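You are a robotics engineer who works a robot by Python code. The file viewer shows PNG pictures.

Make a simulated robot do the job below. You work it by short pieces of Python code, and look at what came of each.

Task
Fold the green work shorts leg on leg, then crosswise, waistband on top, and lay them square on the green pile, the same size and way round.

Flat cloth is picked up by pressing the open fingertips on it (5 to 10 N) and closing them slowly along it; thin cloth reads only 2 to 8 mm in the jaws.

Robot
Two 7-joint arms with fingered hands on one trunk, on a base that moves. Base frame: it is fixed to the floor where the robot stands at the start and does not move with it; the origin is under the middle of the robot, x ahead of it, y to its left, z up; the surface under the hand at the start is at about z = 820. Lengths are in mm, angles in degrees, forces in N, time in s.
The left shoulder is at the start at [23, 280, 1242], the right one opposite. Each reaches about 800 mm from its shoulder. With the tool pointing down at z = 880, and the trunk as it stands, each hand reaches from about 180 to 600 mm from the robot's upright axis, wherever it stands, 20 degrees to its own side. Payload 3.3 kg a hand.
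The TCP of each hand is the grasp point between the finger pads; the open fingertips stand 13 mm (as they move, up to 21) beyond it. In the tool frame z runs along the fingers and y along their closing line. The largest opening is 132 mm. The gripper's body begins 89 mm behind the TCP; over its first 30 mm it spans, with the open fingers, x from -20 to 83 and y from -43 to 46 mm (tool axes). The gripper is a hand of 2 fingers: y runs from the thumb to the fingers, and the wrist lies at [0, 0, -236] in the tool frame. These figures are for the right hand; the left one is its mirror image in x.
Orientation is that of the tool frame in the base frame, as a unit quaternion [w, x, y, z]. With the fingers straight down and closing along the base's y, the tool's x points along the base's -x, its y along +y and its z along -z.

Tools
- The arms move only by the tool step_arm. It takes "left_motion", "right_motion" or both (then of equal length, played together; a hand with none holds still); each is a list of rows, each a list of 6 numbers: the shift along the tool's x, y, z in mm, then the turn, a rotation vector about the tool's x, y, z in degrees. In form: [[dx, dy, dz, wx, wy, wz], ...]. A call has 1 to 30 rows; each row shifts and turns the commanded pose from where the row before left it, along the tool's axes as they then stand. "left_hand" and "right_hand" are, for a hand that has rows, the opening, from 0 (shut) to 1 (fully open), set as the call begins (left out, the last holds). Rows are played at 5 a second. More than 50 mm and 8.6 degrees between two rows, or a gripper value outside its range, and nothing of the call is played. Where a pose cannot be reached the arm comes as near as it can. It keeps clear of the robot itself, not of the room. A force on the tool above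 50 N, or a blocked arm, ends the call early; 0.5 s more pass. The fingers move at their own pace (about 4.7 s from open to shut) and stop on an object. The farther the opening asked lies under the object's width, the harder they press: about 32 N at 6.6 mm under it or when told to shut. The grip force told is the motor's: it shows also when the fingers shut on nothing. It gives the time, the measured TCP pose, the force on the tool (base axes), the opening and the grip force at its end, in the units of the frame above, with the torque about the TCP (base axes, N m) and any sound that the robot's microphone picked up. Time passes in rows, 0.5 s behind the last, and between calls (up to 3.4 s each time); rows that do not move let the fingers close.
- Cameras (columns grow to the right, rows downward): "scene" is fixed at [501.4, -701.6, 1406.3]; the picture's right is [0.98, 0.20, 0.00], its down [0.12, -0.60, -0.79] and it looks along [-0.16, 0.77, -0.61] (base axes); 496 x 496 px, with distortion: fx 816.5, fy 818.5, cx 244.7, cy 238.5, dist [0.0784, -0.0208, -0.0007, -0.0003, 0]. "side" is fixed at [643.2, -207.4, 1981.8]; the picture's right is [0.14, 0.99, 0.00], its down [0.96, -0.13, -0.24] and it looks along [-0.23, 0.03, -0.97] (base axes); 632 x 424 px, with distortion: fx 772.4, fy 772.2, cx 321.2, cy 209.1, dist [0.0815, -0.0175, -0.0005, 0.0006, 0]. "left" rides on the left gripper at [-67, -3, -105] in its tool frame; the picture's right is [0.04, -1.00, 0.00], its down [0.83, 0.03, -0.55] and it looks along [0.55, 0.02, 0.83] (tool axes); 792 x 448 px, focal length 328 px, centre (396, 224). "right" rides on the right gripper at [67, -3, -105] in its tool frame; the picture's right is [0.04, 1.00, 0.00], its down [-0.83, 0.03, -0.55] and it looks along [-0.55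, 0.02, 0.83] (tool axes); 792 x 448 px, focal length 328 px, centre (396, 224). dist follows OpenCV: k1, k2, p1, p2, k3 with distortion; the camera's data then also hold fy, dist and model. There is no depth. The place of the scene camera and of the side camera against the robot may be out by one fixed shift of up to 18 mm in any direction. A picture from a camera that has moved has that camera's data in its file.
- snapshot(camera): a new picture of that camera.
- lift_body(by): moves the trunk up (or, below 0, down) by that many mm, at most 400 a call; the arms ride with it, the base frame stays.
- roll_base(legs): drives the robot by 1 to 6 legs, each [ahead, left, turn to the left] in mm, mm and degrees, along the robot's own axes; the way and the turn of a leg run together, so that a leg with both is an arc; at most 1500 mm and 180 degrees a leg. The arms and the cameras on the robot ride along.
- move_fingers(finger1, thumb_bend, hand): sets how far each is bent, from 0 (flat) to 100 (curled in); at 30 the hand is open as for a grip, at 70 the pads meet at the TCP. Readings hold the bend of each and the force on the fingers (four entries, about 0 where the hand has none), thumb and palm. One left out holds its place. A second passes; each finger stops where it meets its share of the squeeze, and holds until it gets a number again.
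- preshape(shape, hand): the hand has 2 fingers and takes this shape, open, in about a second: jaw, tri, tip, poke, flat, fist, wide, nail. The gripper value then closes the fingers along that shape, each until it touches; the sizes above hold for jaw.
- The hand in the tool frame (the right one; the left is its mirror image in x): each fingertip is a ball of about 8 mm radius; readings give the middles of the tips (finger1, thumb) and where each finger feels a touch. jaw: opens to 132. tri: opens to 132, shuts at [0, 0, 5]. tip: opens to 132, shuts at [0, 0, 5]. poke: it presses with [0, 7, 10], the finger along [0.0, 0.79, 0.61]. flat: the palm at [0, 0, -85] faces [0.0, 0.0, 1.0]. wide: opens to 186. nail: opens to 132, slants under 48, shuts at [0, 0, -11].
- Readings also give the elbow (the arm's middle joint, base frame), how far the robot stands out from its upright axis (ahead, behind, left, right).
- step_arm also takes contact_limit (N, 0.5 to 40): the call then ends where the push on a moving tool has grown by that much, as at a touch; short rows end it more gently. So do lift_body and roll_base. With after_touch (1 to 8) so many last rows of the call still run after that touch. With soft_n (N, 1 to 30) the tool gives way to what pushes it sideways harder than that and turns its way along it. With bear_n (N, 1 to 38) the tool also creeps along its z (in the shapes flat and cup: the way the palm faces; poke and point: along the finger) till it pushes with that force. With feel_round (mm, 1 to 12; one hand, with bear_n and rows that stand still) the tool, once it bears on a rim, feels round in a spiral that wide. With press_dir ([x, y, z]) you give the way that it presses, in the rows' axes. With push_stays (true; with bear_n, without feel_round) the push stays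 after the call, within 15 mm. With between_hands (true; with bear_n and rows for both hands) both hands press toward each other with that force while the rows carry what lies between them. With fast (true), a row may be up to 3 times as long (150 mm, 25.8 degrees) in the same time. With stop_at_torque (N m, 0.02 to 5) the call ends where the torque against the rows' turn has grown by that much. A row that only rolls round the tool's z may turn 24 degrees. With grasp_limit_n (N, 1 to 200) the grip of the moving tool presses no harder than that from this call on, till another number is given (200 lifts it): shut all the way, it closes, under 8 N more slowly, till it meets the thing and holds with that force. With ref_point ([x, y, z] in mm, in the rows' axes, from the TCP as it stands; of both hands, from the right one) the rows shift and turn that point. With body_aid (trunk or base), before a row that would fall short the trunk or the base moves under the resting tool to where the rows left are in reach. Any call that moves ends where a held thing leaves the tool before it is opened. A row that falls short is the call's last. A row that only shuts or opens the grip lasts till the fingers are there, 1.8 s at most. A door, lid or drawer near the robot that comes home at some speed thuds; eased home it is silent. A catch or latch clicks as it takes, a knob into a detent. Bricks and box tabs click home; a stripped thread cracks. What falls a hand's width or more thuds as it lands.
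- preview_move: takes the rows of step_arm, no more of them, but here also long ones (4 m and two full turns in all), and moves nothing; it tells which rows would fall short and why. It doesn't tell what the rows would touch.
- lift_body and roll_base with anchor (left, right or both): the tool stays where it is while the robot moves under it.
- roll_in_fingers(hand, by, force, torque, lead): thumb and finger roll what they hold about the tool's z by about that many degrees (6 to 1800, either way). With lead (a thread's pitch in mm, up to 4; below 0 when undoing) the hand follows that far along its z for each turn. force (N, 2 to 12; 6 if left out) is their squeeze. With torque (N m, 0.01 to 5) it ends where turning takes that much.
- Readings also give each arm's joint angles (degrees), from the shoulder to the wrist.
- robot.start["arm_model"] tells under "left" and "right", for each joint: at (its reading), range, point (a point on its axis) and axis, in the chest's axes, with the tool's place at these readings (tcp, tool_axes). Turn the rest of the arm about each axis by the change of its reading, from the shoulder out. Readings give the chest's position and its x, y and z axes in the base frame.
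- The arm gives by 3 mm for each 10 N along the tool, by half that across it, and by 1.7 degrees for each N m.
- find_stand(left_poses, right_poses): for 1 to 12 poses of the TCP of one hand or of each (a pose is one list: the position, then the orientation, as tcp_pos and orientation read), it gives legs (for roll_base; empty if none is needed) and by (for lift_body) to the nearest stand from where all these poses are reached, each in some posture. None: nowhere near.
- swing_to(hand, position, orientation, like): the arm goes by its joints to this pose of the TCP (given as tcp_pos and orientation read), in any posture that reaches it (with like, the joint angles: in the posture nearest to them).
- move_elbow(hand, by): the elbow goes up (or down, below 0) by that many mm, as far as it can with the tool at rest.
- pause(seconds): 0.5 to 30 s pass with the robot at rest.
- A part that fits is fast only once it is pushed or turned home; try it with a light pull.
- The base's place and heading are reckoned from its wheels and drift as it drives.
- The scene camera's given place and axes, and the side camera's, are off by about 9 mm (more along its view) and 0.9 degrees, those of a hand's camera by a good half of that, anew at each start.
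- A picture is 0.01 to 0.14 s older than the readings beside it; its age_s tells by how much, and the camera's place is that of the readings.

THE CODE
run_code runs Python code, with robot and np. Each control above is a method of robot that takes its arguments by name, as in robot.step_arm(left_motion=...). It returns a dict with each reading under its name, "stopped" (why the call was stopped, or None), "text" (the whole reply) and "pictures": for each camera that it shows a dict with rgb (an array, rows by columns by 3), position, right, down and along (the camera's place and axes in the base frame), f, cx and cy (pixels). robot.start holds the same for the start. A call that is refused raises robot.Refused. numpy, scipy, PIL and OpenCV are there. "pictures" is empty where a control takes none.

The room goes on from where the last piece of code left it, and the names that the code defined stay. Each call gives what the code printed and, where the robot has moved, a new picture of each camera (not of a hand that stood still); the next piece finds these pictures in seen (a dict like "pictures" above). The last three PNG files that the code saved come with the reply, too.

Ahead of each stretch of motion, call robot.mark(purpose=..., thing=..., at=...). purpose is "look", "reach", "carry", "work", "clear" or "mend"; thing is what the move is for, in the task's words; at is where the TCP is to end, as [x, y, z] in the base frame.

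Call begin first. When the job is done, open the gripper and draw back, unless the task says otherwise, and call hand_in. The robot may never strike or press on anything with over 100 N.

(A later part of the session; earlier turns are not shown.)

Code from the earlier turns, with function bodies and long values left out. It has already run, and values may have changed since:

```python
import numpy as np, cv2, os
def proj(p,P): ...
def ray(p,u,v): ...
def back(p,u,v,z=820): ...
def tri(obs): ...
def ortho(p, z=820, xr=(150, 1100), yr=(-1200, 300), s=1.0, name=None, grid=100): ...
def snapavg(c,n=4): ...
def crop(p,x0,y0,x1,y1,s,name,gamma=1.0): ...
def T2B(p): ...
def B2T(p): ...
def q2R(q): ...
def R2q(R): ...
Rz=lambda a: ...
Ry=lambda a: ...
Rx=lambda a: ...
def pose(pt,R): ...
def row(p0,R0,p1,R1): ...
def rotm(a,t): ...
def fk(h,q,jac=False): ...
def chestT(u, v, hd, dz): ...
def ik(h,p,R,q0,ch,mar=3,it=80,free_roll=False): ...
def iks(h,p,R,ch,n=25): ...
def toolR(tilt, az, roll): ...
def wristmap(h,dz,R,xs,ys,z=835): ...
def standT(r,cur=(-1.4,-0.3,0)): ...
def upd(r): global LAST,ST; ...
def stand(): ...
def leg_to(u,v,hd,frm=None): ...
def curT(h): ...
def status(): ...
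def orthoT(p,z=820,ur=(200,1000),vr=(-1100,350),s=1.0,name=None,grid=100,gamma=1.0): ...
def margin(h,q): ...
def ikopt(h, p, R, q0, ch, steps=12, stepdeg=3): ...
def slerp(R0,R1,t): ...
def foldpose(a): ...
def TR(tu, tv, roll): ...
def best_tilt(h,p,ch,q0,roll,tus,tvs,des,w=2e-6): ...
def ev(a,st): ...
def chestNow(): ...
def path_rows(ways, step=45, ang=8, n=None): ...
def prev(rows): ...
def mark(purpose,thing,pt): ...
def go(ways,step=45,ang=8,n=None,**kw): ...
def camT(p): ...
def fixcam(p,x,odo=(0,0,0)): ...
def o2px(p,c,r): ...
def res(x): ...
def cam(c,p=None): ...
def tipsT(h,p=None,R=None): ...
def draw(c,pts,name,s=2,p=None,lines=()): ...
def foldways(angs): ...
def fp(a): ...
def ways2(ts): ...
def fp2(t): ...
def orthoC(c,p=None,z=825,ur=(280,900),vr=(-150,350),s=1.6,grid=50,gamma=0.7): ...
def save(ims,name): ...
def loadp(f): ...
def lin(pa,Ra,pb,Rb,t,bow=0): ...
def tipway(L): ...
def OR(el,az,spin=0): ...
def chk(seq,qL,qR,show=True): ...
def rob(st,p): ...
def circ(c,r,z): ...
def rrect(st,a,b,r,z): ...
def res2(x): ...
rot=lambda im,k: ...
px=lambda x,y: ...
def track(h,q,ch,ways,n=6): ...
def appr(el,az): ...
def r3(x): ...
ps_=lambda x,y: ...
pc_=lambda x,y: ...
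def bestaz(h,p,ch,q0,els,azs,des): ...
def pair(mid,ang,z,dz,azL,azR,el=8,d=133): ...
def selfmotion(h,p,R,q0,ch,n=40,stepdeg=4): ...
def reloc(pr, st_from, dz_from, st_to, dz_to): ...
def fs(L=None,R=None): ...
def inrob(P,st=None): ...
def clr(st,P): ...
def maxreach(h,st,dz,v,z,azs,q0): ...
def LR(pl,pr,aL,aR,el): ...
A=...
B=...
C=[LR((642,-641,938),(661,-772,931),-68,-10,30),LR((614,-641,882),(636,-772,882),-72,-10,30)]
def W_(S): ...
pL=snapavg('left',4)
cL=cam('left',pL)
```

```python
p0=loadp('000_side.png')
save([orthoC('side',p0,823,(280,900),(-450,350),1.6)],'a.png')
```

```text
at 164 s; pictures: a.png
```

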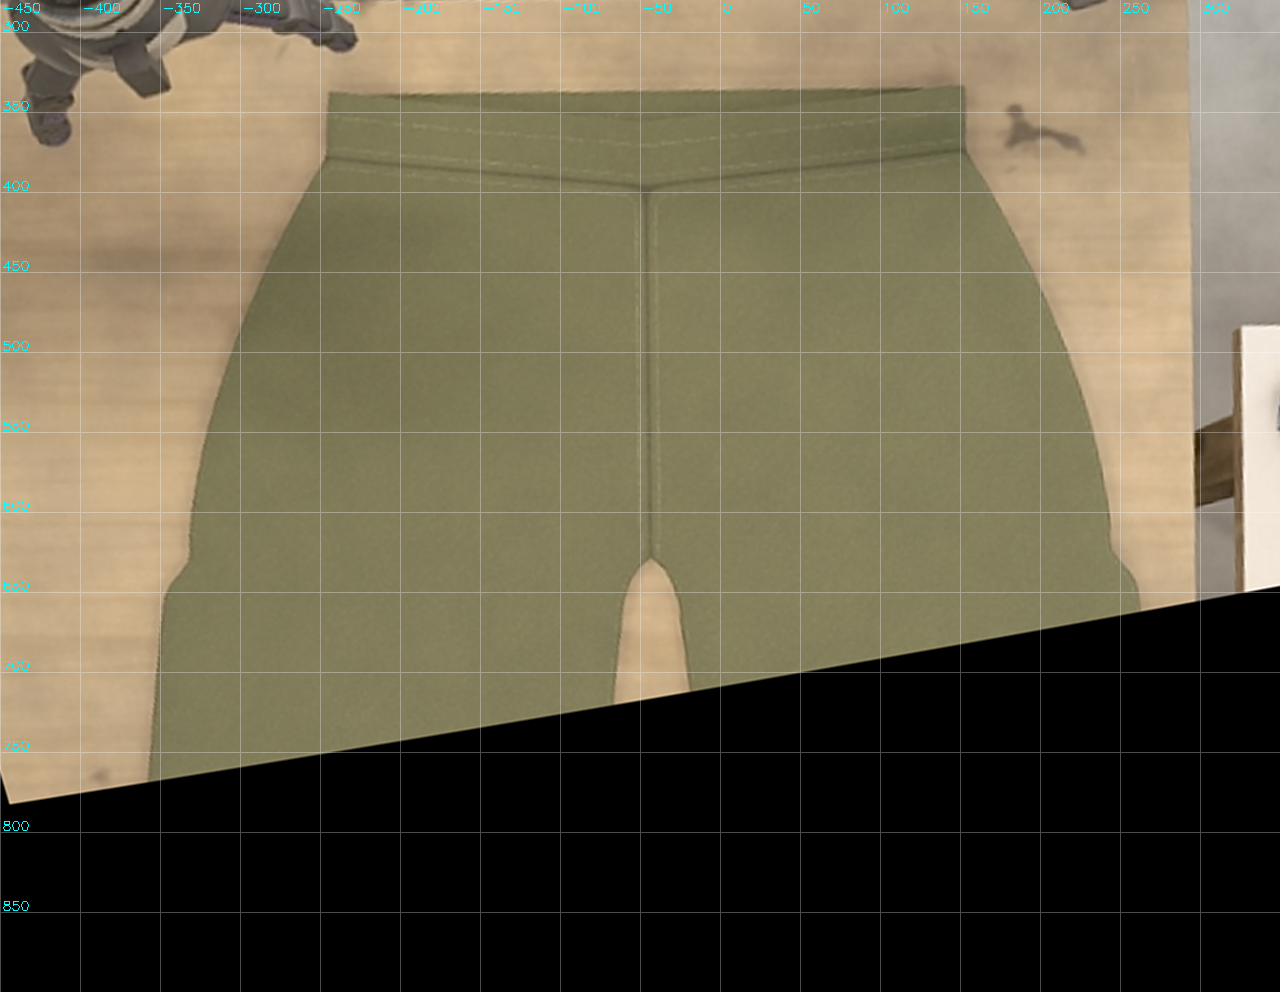

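```python
S=[LR((810,-602,1256),(797,-734,1245),-56,-22,6)]
rows=path_rows(W_(S),10,4);r=prev(rows)
if 'every row is in reach' in r['text']:
    mark('carry','green work shorts onto the green pile',S[-1][1][0])
    r=go(W_(S),step=10,ang=4);status()
    pL=snapavg('left',4);cL=cam('left',pL)
    crop(pL,0,100,300,448,3,'a.png',0.55)
    save([orthoC('left',pL,855,(550,950),(-1000,-650),2.5,gamma=0.5)],'b.png')
```

```text
rows 5 | every row is in reach
left fingertips at the last pose, as now bent (base frame): [[605.0, -815.0, 1246.0], [605.0, -815.0, 1263.0]]
right fingertips at the last pose, as now bent (base frame): [[555.0, -935.0, 1232.0], [556.0, -935.0, 1248.0]]
t 165.6 stopped None stand [ 204.6 -205.9  -30.9] chest z 1143.9
left [ 810.6 -601.5 1256.2] z-axis [ 56. -82. -11.] y-axis [ -6.   9. -99.] F [-0.1, -0.2, -1.8] w 0.0 g 32.0 q [107.9, -3.6, -77.4, 39.6, -25.8, -19.6, -86.4]
right [ 796.7 -734.3 1245.9] z-axis [ 92. -38. -10.] y-axis [-10.   4. -99.] F [-1.0, 0.3, -0.1] w 0.0 g 32.1 q [102.9, 8.7, -69.9, 40.2, -23.9, -26.8, -97.7]
at 166 s; pictures: scene, right, left, side, a.png, b.png
```

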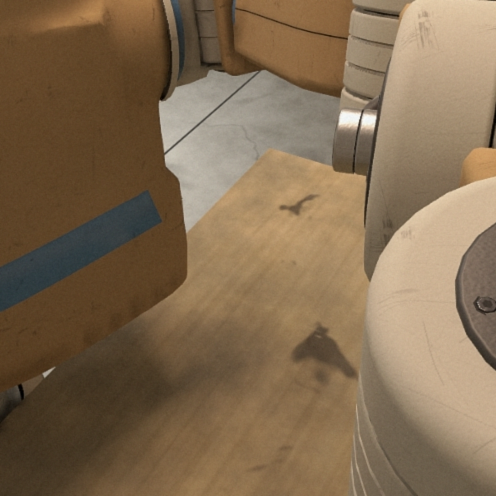

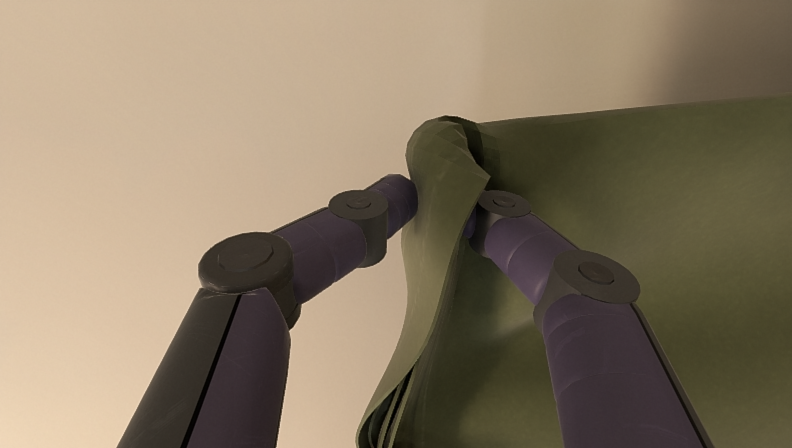

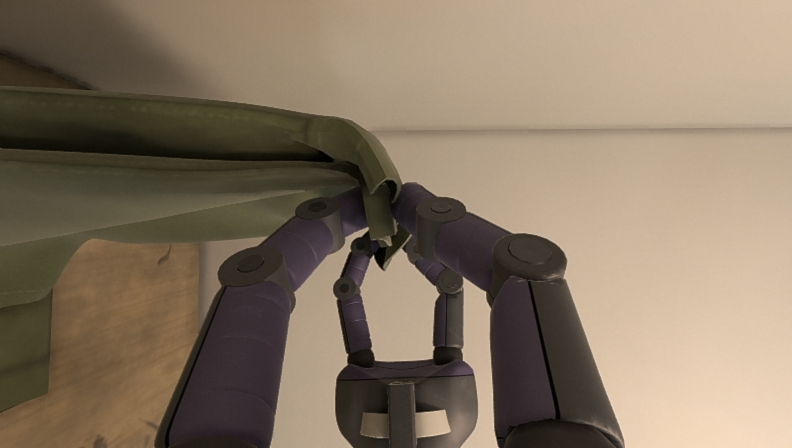

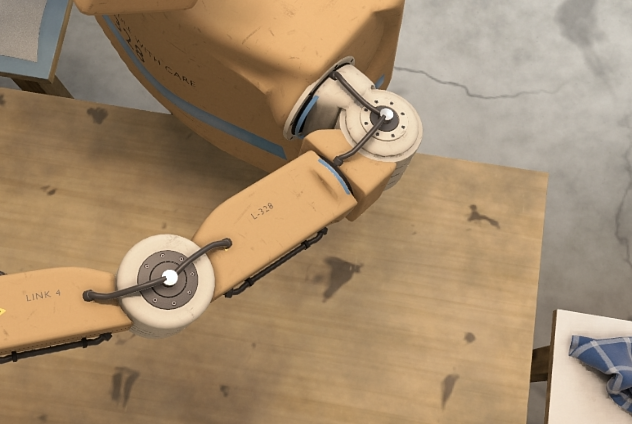

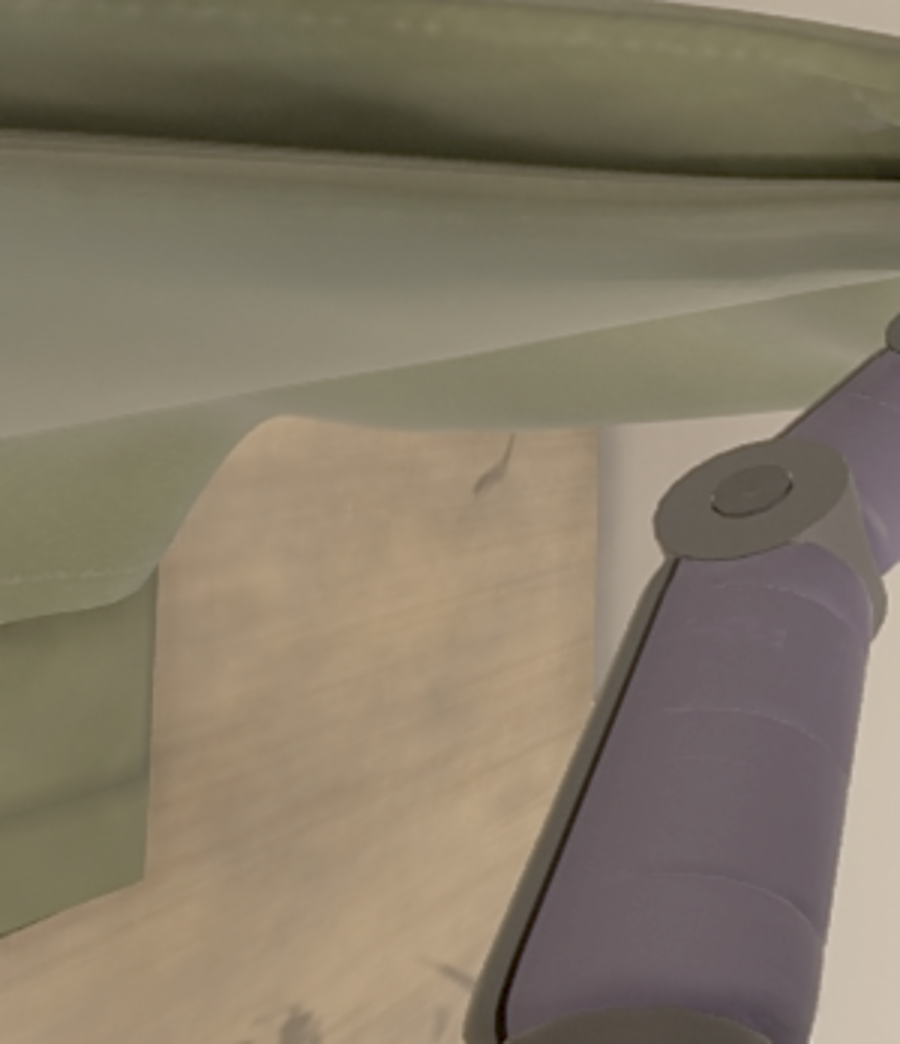

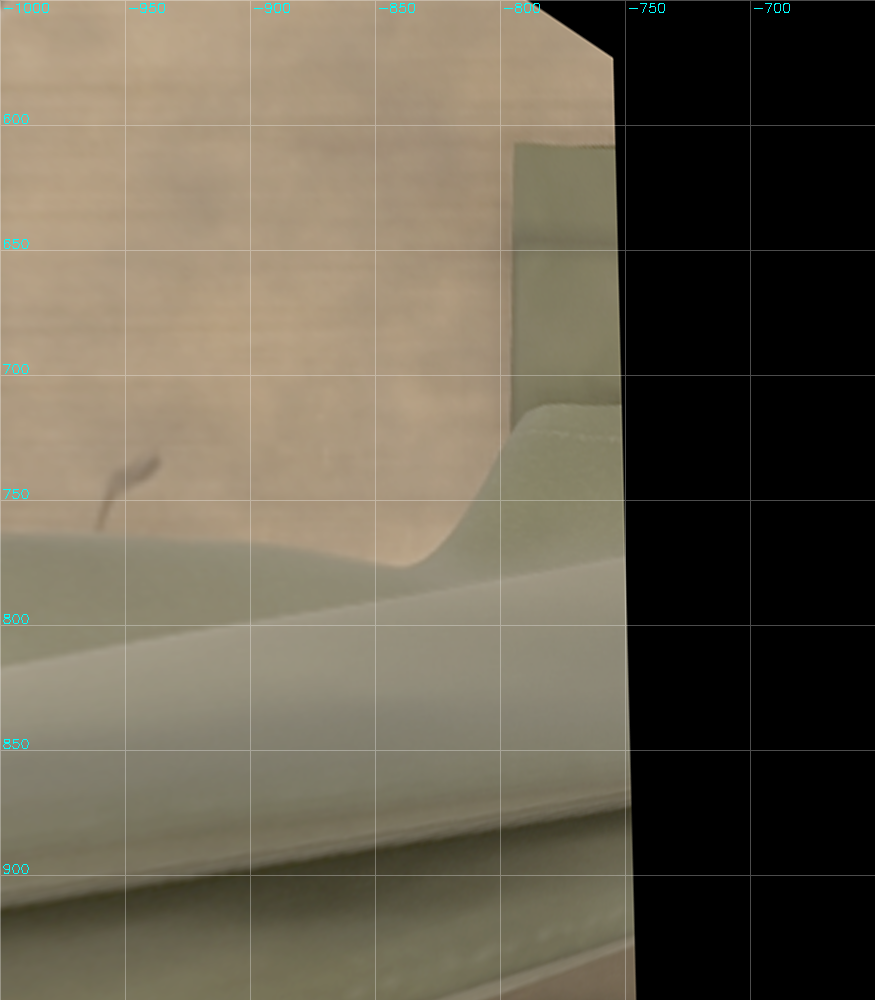

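```python
Q=[pair((745,-660),-7.5,1290,6,-60,-18,7),pair((680,-640),-7.5,1326,5,-66,-15,8),pair((600,-612),-7.5,1334,5,-74,-12,8),pair((548,-592),-7.5,1326,5,-79,-10,8)]
Q2=[pair((546,-597),-7.5,1296,5,-80,-10,8),pair((560,-636),-7.5,1276,5,-78,-10,8),pair((640,-645),-7.5,1258,5,-70,-14,8),pair((756,-651),-7,1246,8,-60,-20,7)]
r=prev(path_rows(W_(Q+Q2),40,8))
if 'every row is in reach' in r['text']:
    mark('mend','green work shorts',Q[-1][1][0])
    r=go(W_(Q),step=16,ang=4);status()
```

```text
rows 18 | every row is in reach
left fingertips at the last pose, as now bent (base frame): [[565.0, -786.0, 1244.0], [565.0, -786.0, 1261.0]]
right fingertips at the last pose, as now bent (base frame): [[513.0, -904.0, 1232.0], [514.0, -904.0, 1248.0]]
t 171.2 stopped None stand [ 204.6 -205.9  -30.9] chest z 1143.8
left [ 555.6 -525.5 1330.1] z-axis [ 19. -97. -14.] y-axis [ -2.  14. -99.] F [0.3, -0.1, -1.5] w 0.0 g 31.7 q [116.4, 9.8, -57.8, 93.5, -59.6, -26.6, -56.3]
right [ 538.3 -658.4 1327. ] z-axis [ 98. -17. -14.] y-axis [-14.   2. -99.] F [-0.9, 0.2, -0.4] w 0.0 g 32.3 q [118.8, 48.7, -57.4, 110.9, -71.9, -21.4, -50.1]
at 171 s; pictures: scene, right, left, side
```

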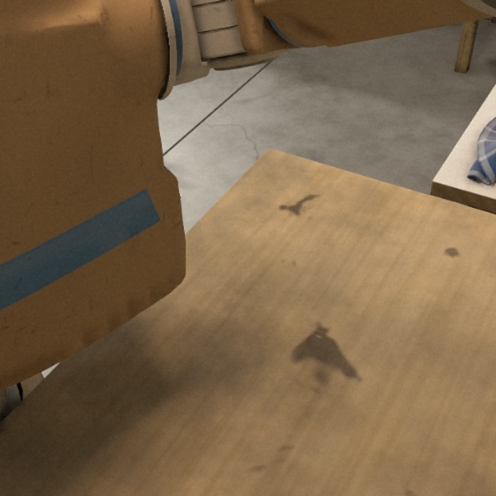

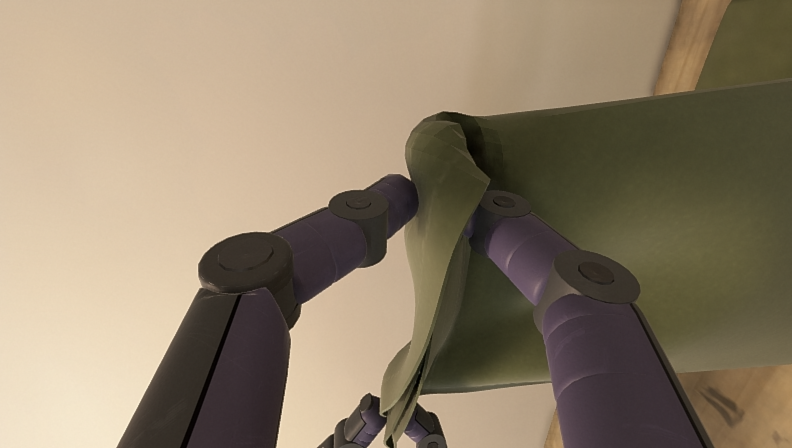

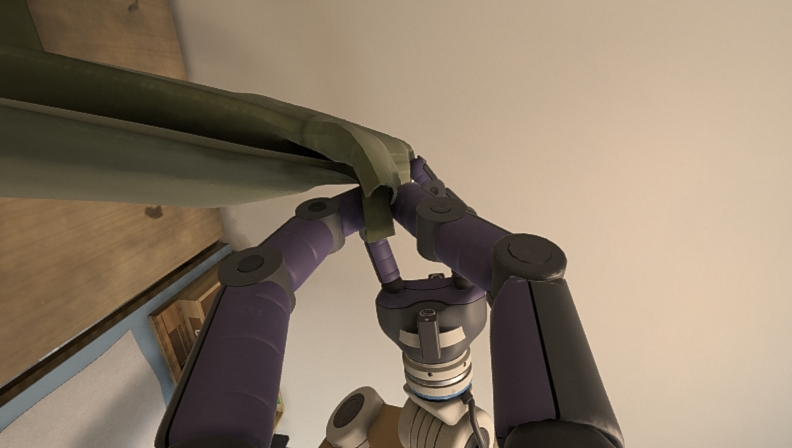

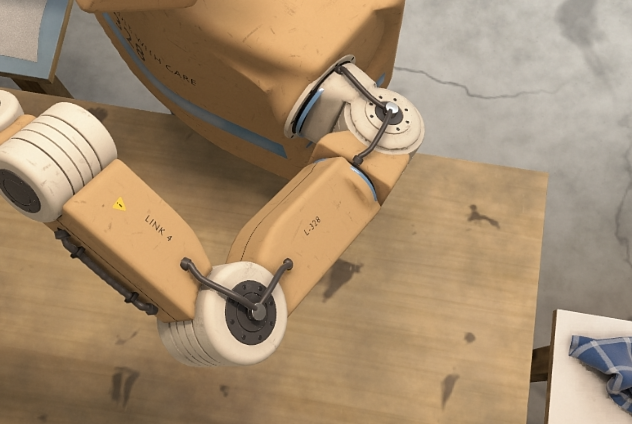

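```python
pL0=snapavg('left',2);pR0=snapavg('right',2)
save([orthoC('left',pL0,848,(550,950),(-900,-650),2),orthoC('right',pR0,854,(550,950),(-900,-650),2)],'c.png')
mark('carry','green work shorts onto the green pile',Q2[-1][1][0])
r=go(W_(Q2),step=13,ang=4);status()
pL=snapavg('left',4);cL=cam('left',pL)
crop(pL,0,100,300,448,3,'a.png',0.55)
save([orthoC('left',pL,855,(550,950),(-1000,-650),2.5,gamma=0.5)],'b.png')
```

```text
t 179.5 stopped None stand [ 204.6 -205.9  -30.9] chest z 1143.8
left [ 765.  -586.6 1253.3] z-axis [ 50. -86. -12.] y-axis [ -6.  10. -99.] F [-0.2, 0.2, -1.4] w 0.0 g 31.9 q [106.0, 4.6, -73.6, 60.8, -31.0, -27.9, -82.6]
right [ 749.3 -716.6 1244.5] z-axis [ 93. -34. -13.] y-axis [-12.   4. -99.] F [-0.9, 0.2, -0.3] w 0.0 g 32.2 q [103.1, 21.4, -71.1, 65.6, -33.3, -34.5, -85.2]
at 180 s; pictures: scene, right, left, side, c.png, a.png, b.png
```

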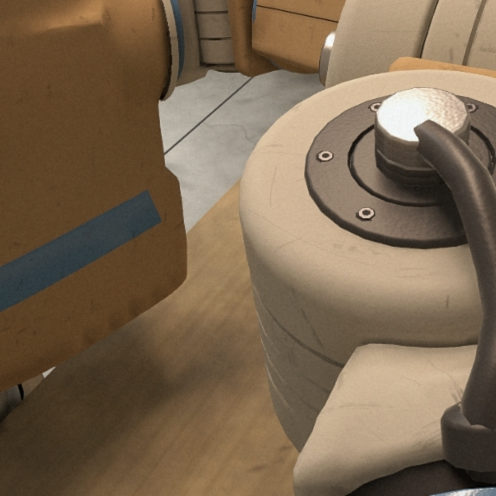

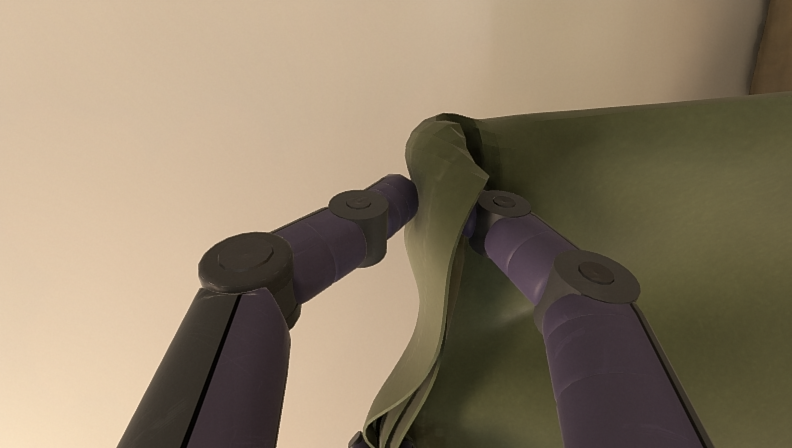

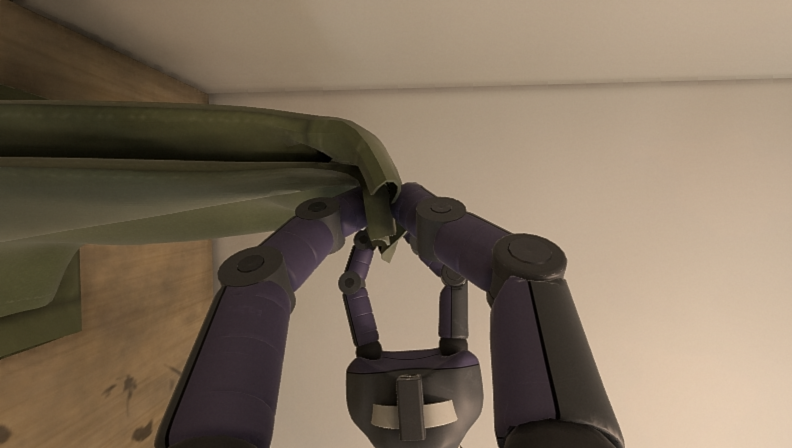

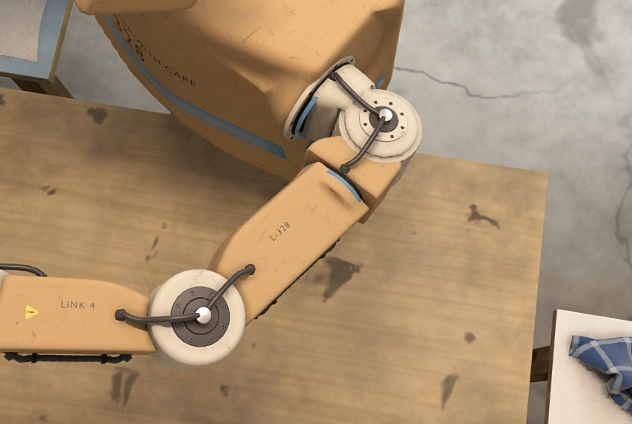

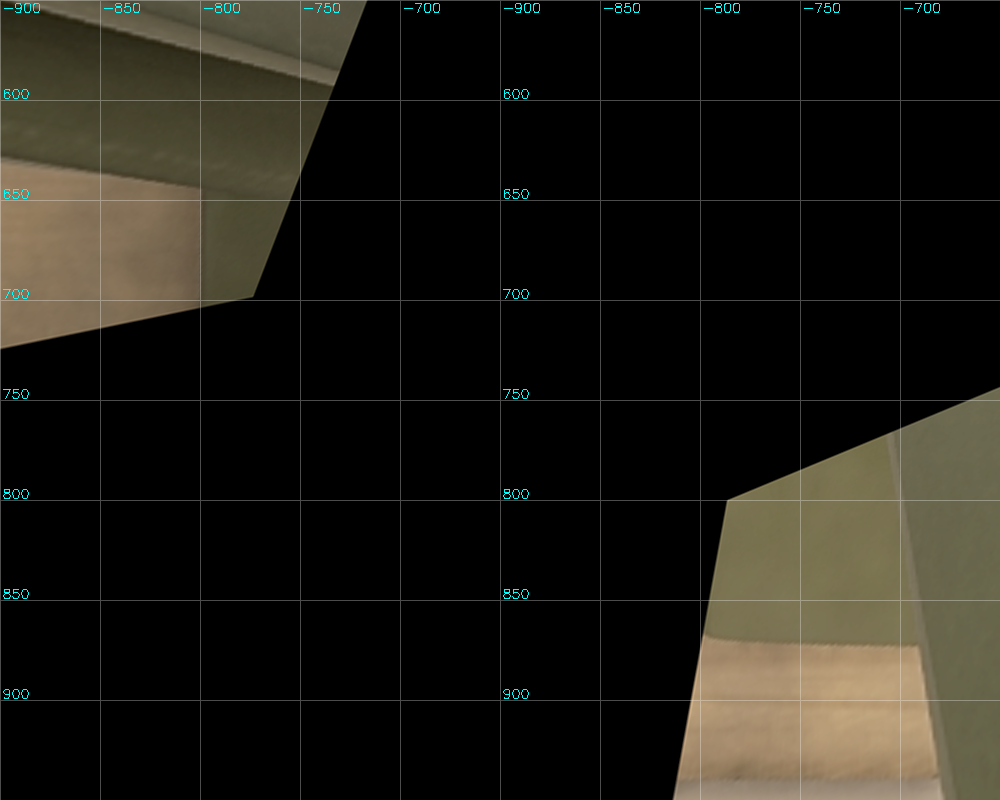

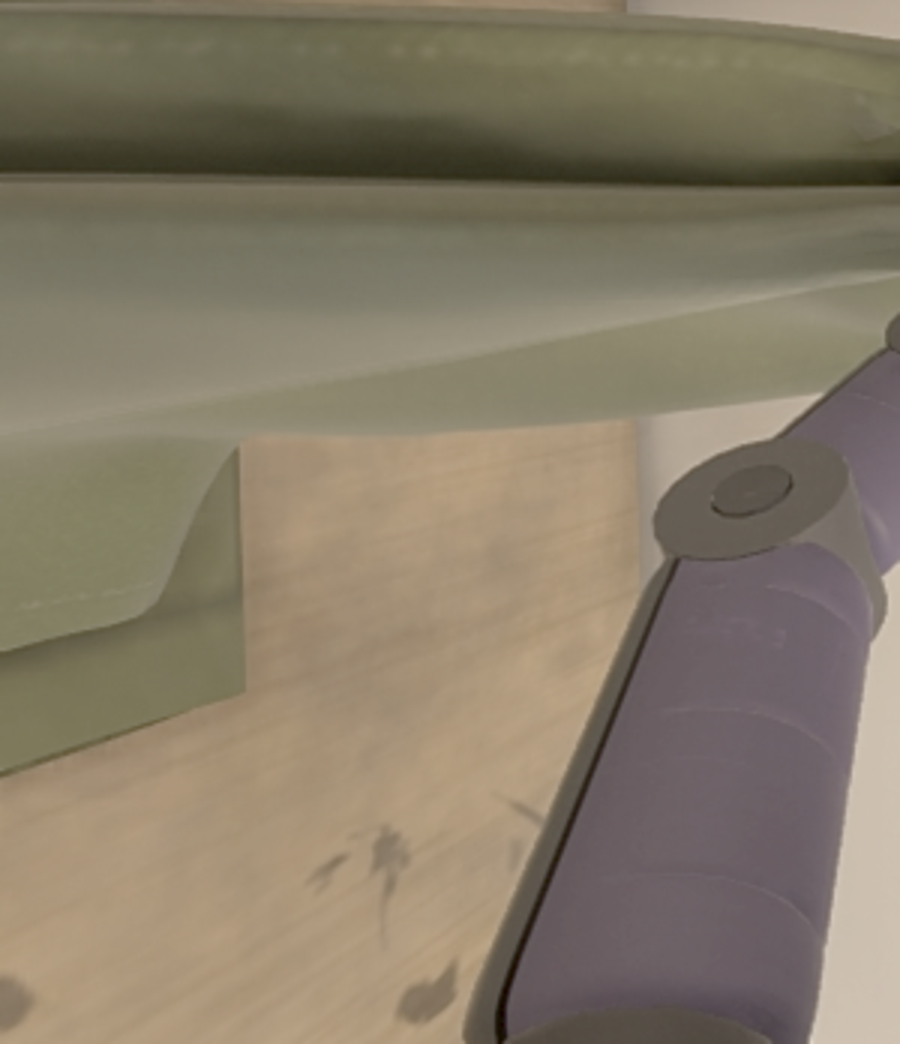

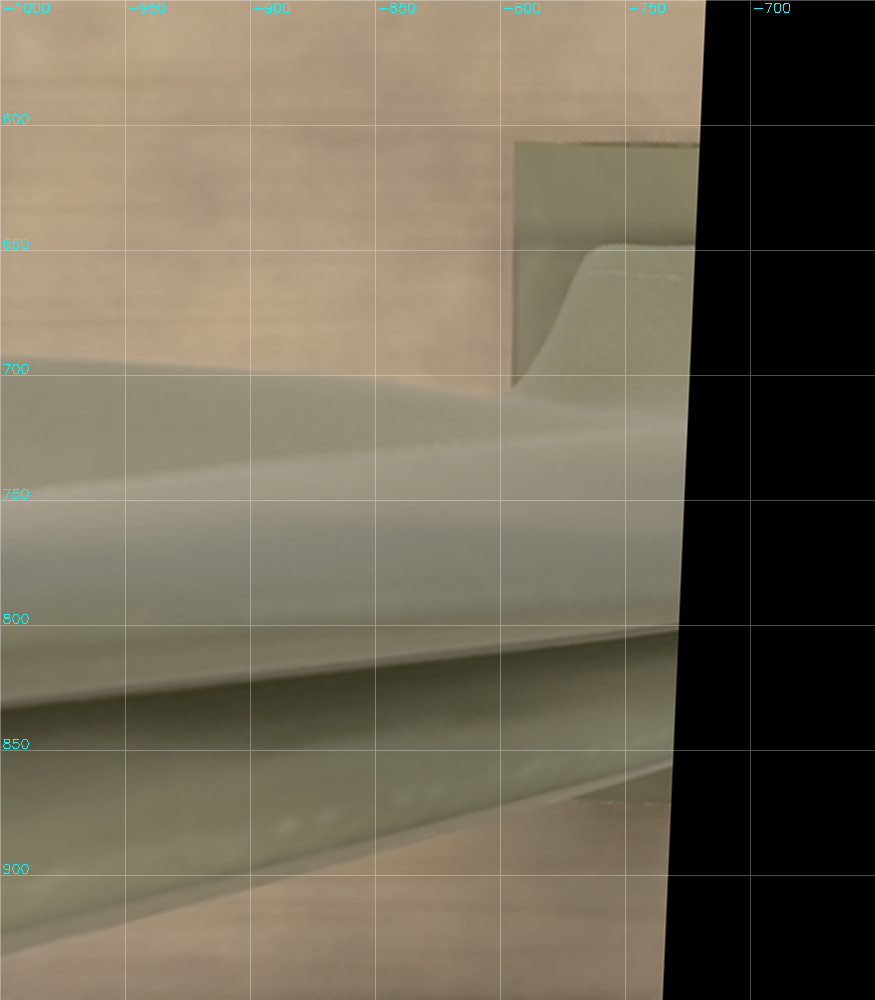

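```python
B=[LR((790,-588,1256),(775,-719,1245),-57,-21,6),LR((812,-608,1195),(802,-740,1183),-55,-22,5),LR((814,-631,1140),(816,-763,1124),-55,-22,4),
   LR((806,-643,1086),(812,-775,1070),-56,-22,8),LR((768,-646,1035),(778,-778,1020),-58,-20,18),LR((712,-647,998),(726,-778,987),-62,-15,32)]
for S in B: print(S[0][0].round(),S[1][0].round(),round(np.linalg.norm(S[0][0]-S[1][0]),1))
r=prev(path_rows(W_(B),16,4))
st=stand();qL=np.array([106.0, 4.6, -73.6, 60.8, -31.0, -27.9, -82.6]);qR=np.array([103.1, 21.4, -71.1, 65.6, -33.3, -34.5, -85.2])
chk([(str(i),st,-98,S[0],S[1]) for i,S in enumerate(B)],qL,qR)
```

```text
[ 790. -588. 1256.] [ 775. -719. 1245.] 132.3
[ 812. -608. 1195.] [ 802. -740. 1183.] 132.9
[ 814. -631. 1140.] [ 816. -763. 1124.] 133.0
[ 806. -643. 1086.] [ 812. -775. 1070.] 133.1
[ 768. -646. 1035.] [ 778. -778. 1020.] 133.2
[ 712. -647.  998.] [ 726. -778.  987.] 132.2
rows 25 | left hand would fall short: row 25 (row 25: the arm would meet the robot's body; short by 13.0 mm and 3.0 degrees; no clear posture reaches the last pose from here; it does with the base 100.0 mm ahead and 0.0 to the left; with body_aid the robot looks for a place from which the rows are in reach)
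left fingertips at the last pose, as now bent (base frame): [[496.0, -824.0, 987.0], [497.0, -831.0, 1003.0]]
right fingertips at the last pose, as now bent (base frame): [[470.0, -953.0, 973.0], [476.0, -957.0, 987.0]]
0 L e0 m24 [106.   1. -78.  51. -27. -24. -83.] [ 600. -140. 1224.] | R e0 m38 [101.  15. -72.  53. -27. -31. -91.] [ 300. -645. 1202.]
1 L e0 m20 [ 98.  -3. -81.  43. -16. -23. -89.] [ 593. -162. 1184.] | R e0 m33 [ 94.  10. -75.  42. -14. -25. -98.] [ 318. -629. 1167.]
2 L e0 m13 [ 91. -10. -84.  31.  -6. -18. -94.] [ 571. -190. 1149.] | R e0 m23 [ 89.   4. -81.  25.  -4. -13. -98.] [ 337. -602. 1140.]
3 L e0 m5 [  87.  -18.  -81.   17.   -6.  -11. -100.] [ 541. -215. 1132.] | R e1 m10 [ 87.  -1. -84.  12.  -5.  -4. -97.] [ 348. -578. 1125.]
4 L e0 m8 [  86.  -15.  -77.   29.  -16.  -20. -100.] [ 553. -205. 1124.] | R e0 m37 [ 84.  14. -78.  39. -16. -16. -98.] [ 305. -645. 1114.]
5 L e0 m2 [  83.  -21.  -50.   25.  -29.  -33. -122.] [ 532. -220. 1124.] | R e0 m46 [ 90.  23. -86.  48. -34. -10. -87.] [ 278. -676. 1143.]
at 181 s; pictures: scene, side
```

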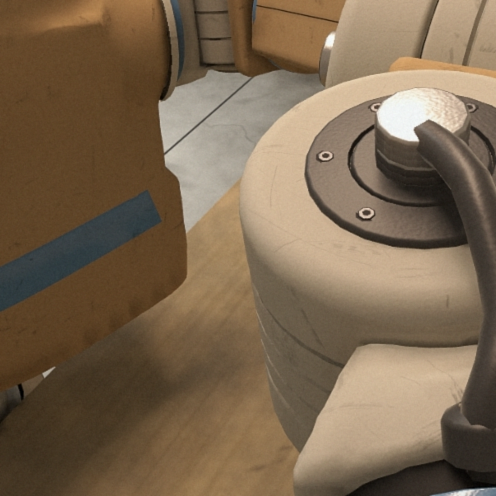

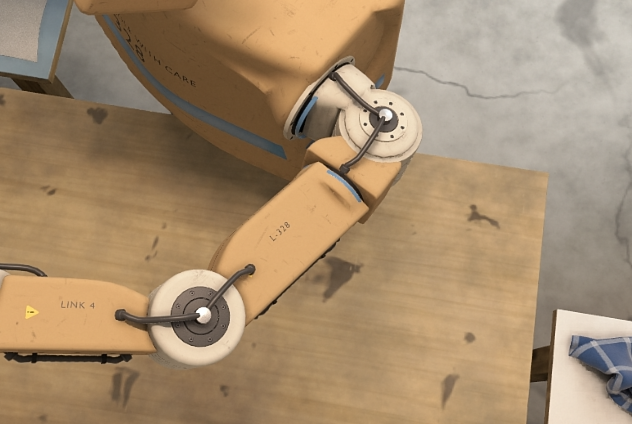

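```python
B[3]=LR((802,-643,1086),(808,-775,1070),-56,-22,7)
mark('work','green work shorts: crosswise fold',B[3][1][0])
r=go(W_(B[:4]),step=12,ang=4);status()
pL=snapavg('left',4);cL=cam('left',pL);pR=snapavg('right',4);cR=cam('right',pR)
crop(pL,0,0,400,448,2,'a.png',0.55)
save([orthoC('left',pL,855,(550,950),(-900,-600),2.2,gamma=0.5),orthoC('right',pR,855,(550,950),(-900,-600),2.2,gamma=0.5)],'b.png')
```

```text
t 185.9 stopped None stand [ 204.6 -205.9  -30.9] chest z 1143.8
left [ 801.9 -641.8 1086.8] z-axis [ 56. -82. -13.] y-axis [ -7.  10. -99.] F [0.2, -1.1, -1.1] w 0.0 g 31.6 q [89.6, -10.5, -87.3, 33.7, -5.4, -19.7, -91.9]
right [ 810.7 -774.7 1070.5] z-axis [ 92. -37. -12.] y-axis [-11.   5. -99.] F [-0.9, 1.7, 0.2] w 0.0 g 32.1 q [86.8, 7.3, -83.6, 29.8, -2.8, -13.4, -96.3]
at 186 s; pictures: scene, right, left, side, a.png, b.png
```

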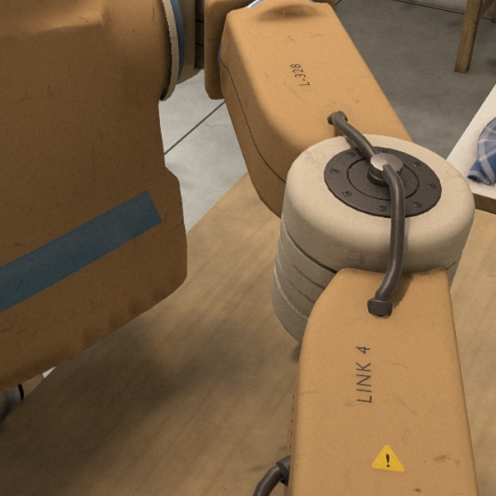

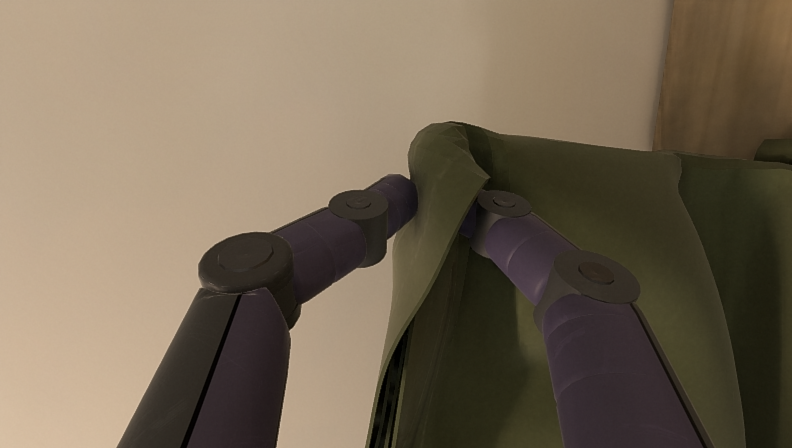

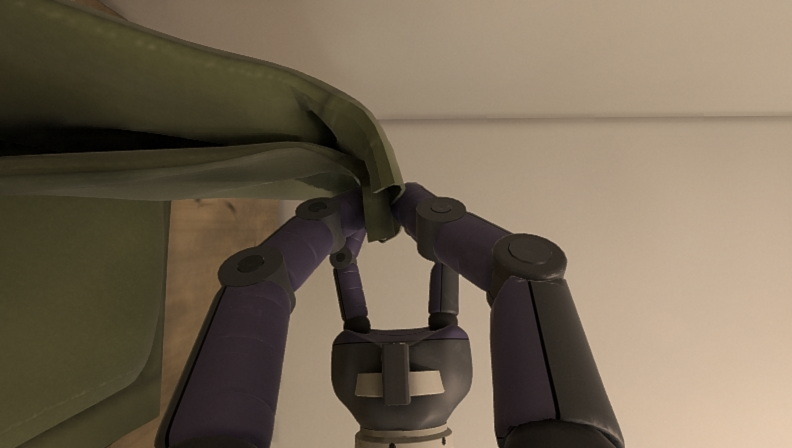

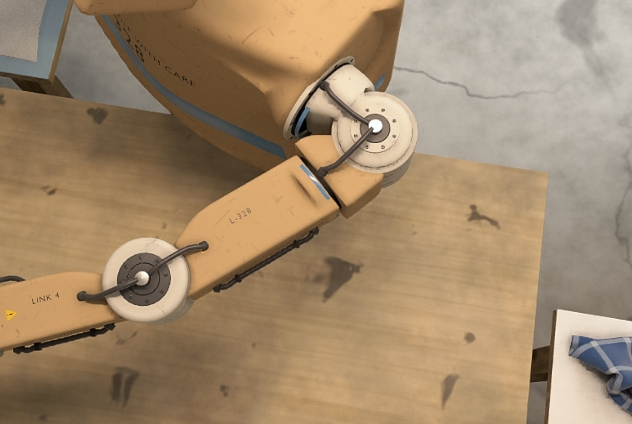

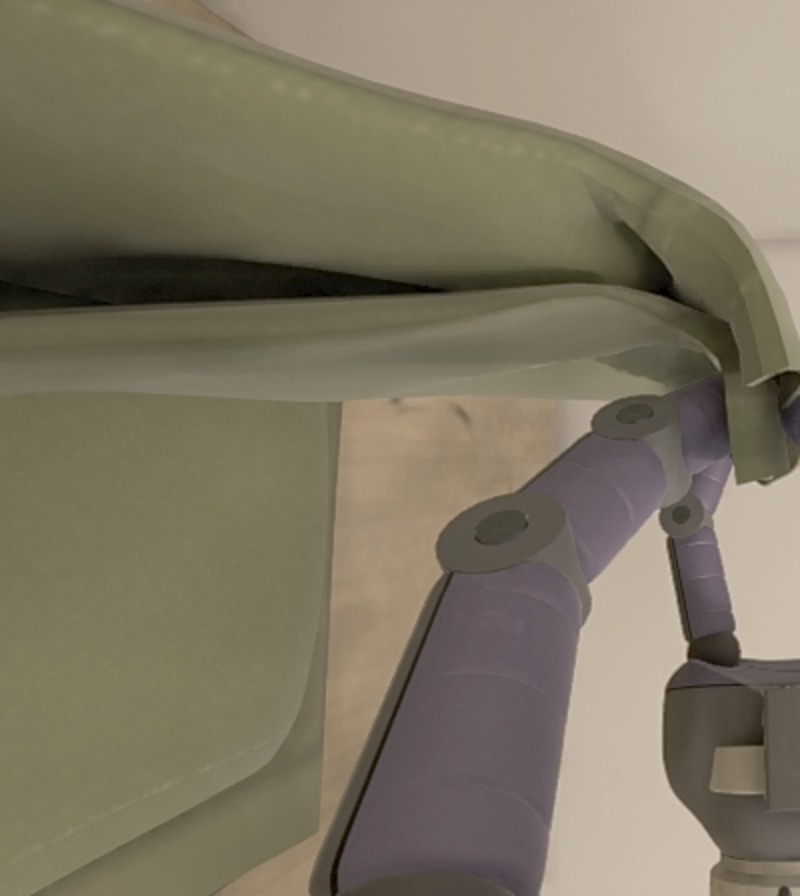

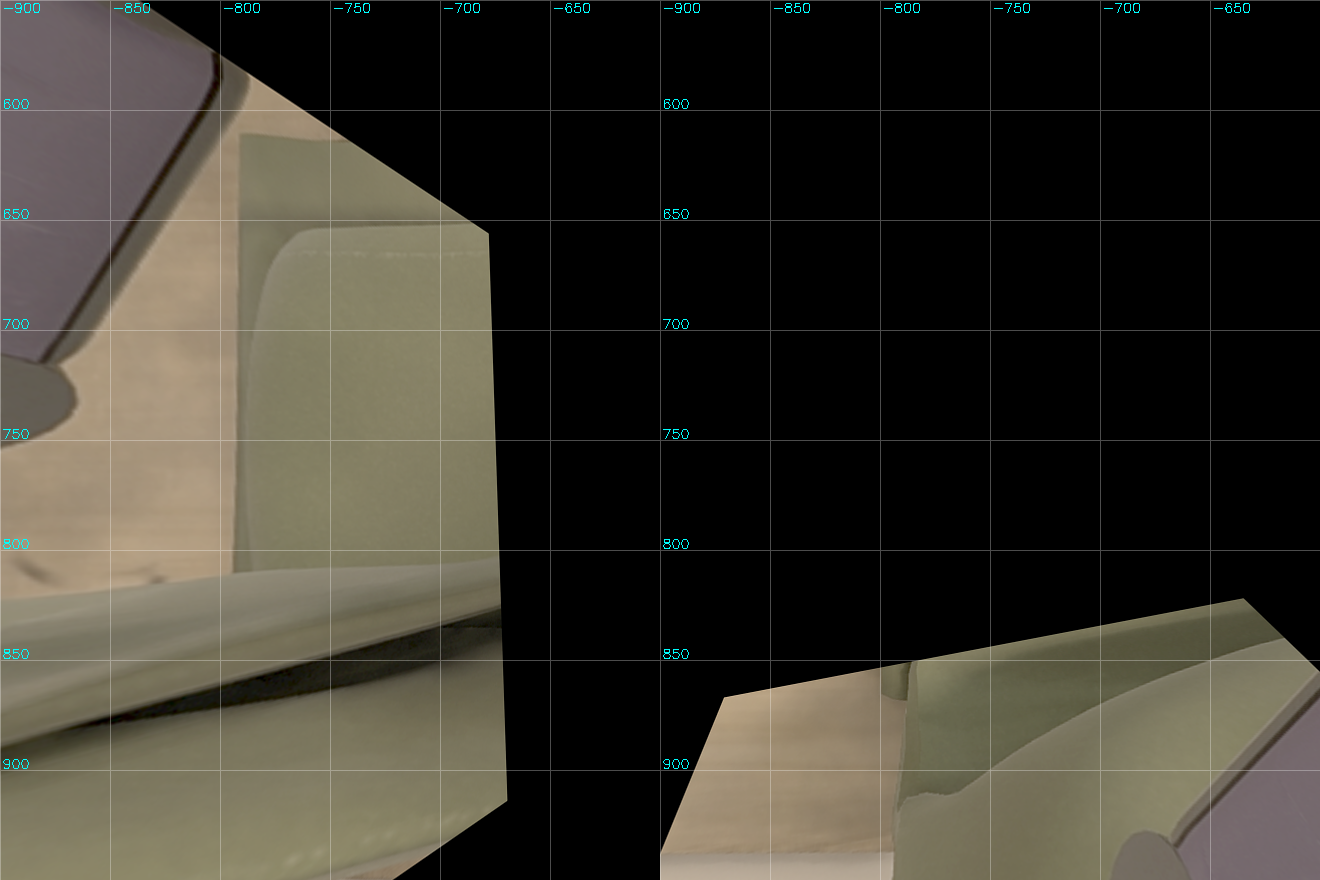

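```python
def LR2(pl,pr,aL,aR,eL,eR): return (np.array(pl,float),OR(eL,aL)),(np.array(pr,float),OR(eR,aR))
B2=[LR2((766,-646,1038),(776,-777,1024),-58,-20,15,20),LR2((706,-647,1000),(720,-778,990),-62,-15,25,35)]
r=prev(path_rows(W_(B2),14,4))
if 'every row is in reach' in r['text']:
    mark('work','green work shorts: crosswise fold',B2[-1][1][0])
    r=go(W_(B2),step=14,ang=4);status()
    pL=snapavg('left',4);cL=cam('left',pL);pR=snapavg('right',4);cR=cam('right',pR)
    save([(255*(pL['rgb']/255.)**0.55).astype(np.uint8),(255*(pR['rgb']/255.)**0.55).astype(np.uint8)],'a.png')
    save([orthoC('left',pL,855,(550,950),(-850,-450),1.8,gamma=0.5),orthoC('right',pR,855,(550,950),(-850,-450),1.8,gamma=0.5)],'b.png')
```

```text
rows 11 | every row is in reach
left fingertips at the last pose, as now bent (base frame): [[491.0, -825.0, 988.0], [492.0, -830.0, 1004.0]]
right fingertips at the last pose, as now bent (base frame): [[461.0, -950.0, 976.0], [468.0, -954.0, 990.0]]
t 189.7 stopped None stand [ 204.6 -205.9  -30.9] chest z 1143.8
left [ 706.3 -647.1  999.3] z-axis [ 42. -80. -42.] y-axis [-19.  38. -91.] F [0.2, -0.5, -1.0] w 0.0 g 32.3 q [88.2, -10.5, -83.5, 46.8, -26.1, -26.9, -86.9]
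right [ 717.3 -777.8  990.2] z-axis [ 79. -22. -58.] y-axis [-56.  15. -82.] F [-0.7, 0.2, 0.3] w 0.0 g 32.1 q [91.9, 23.3, -79.5, 50.0, -41.9, -13.5, -89.7]
at 190 s; pictures: scene, right, left, side, a.png, b.png
```

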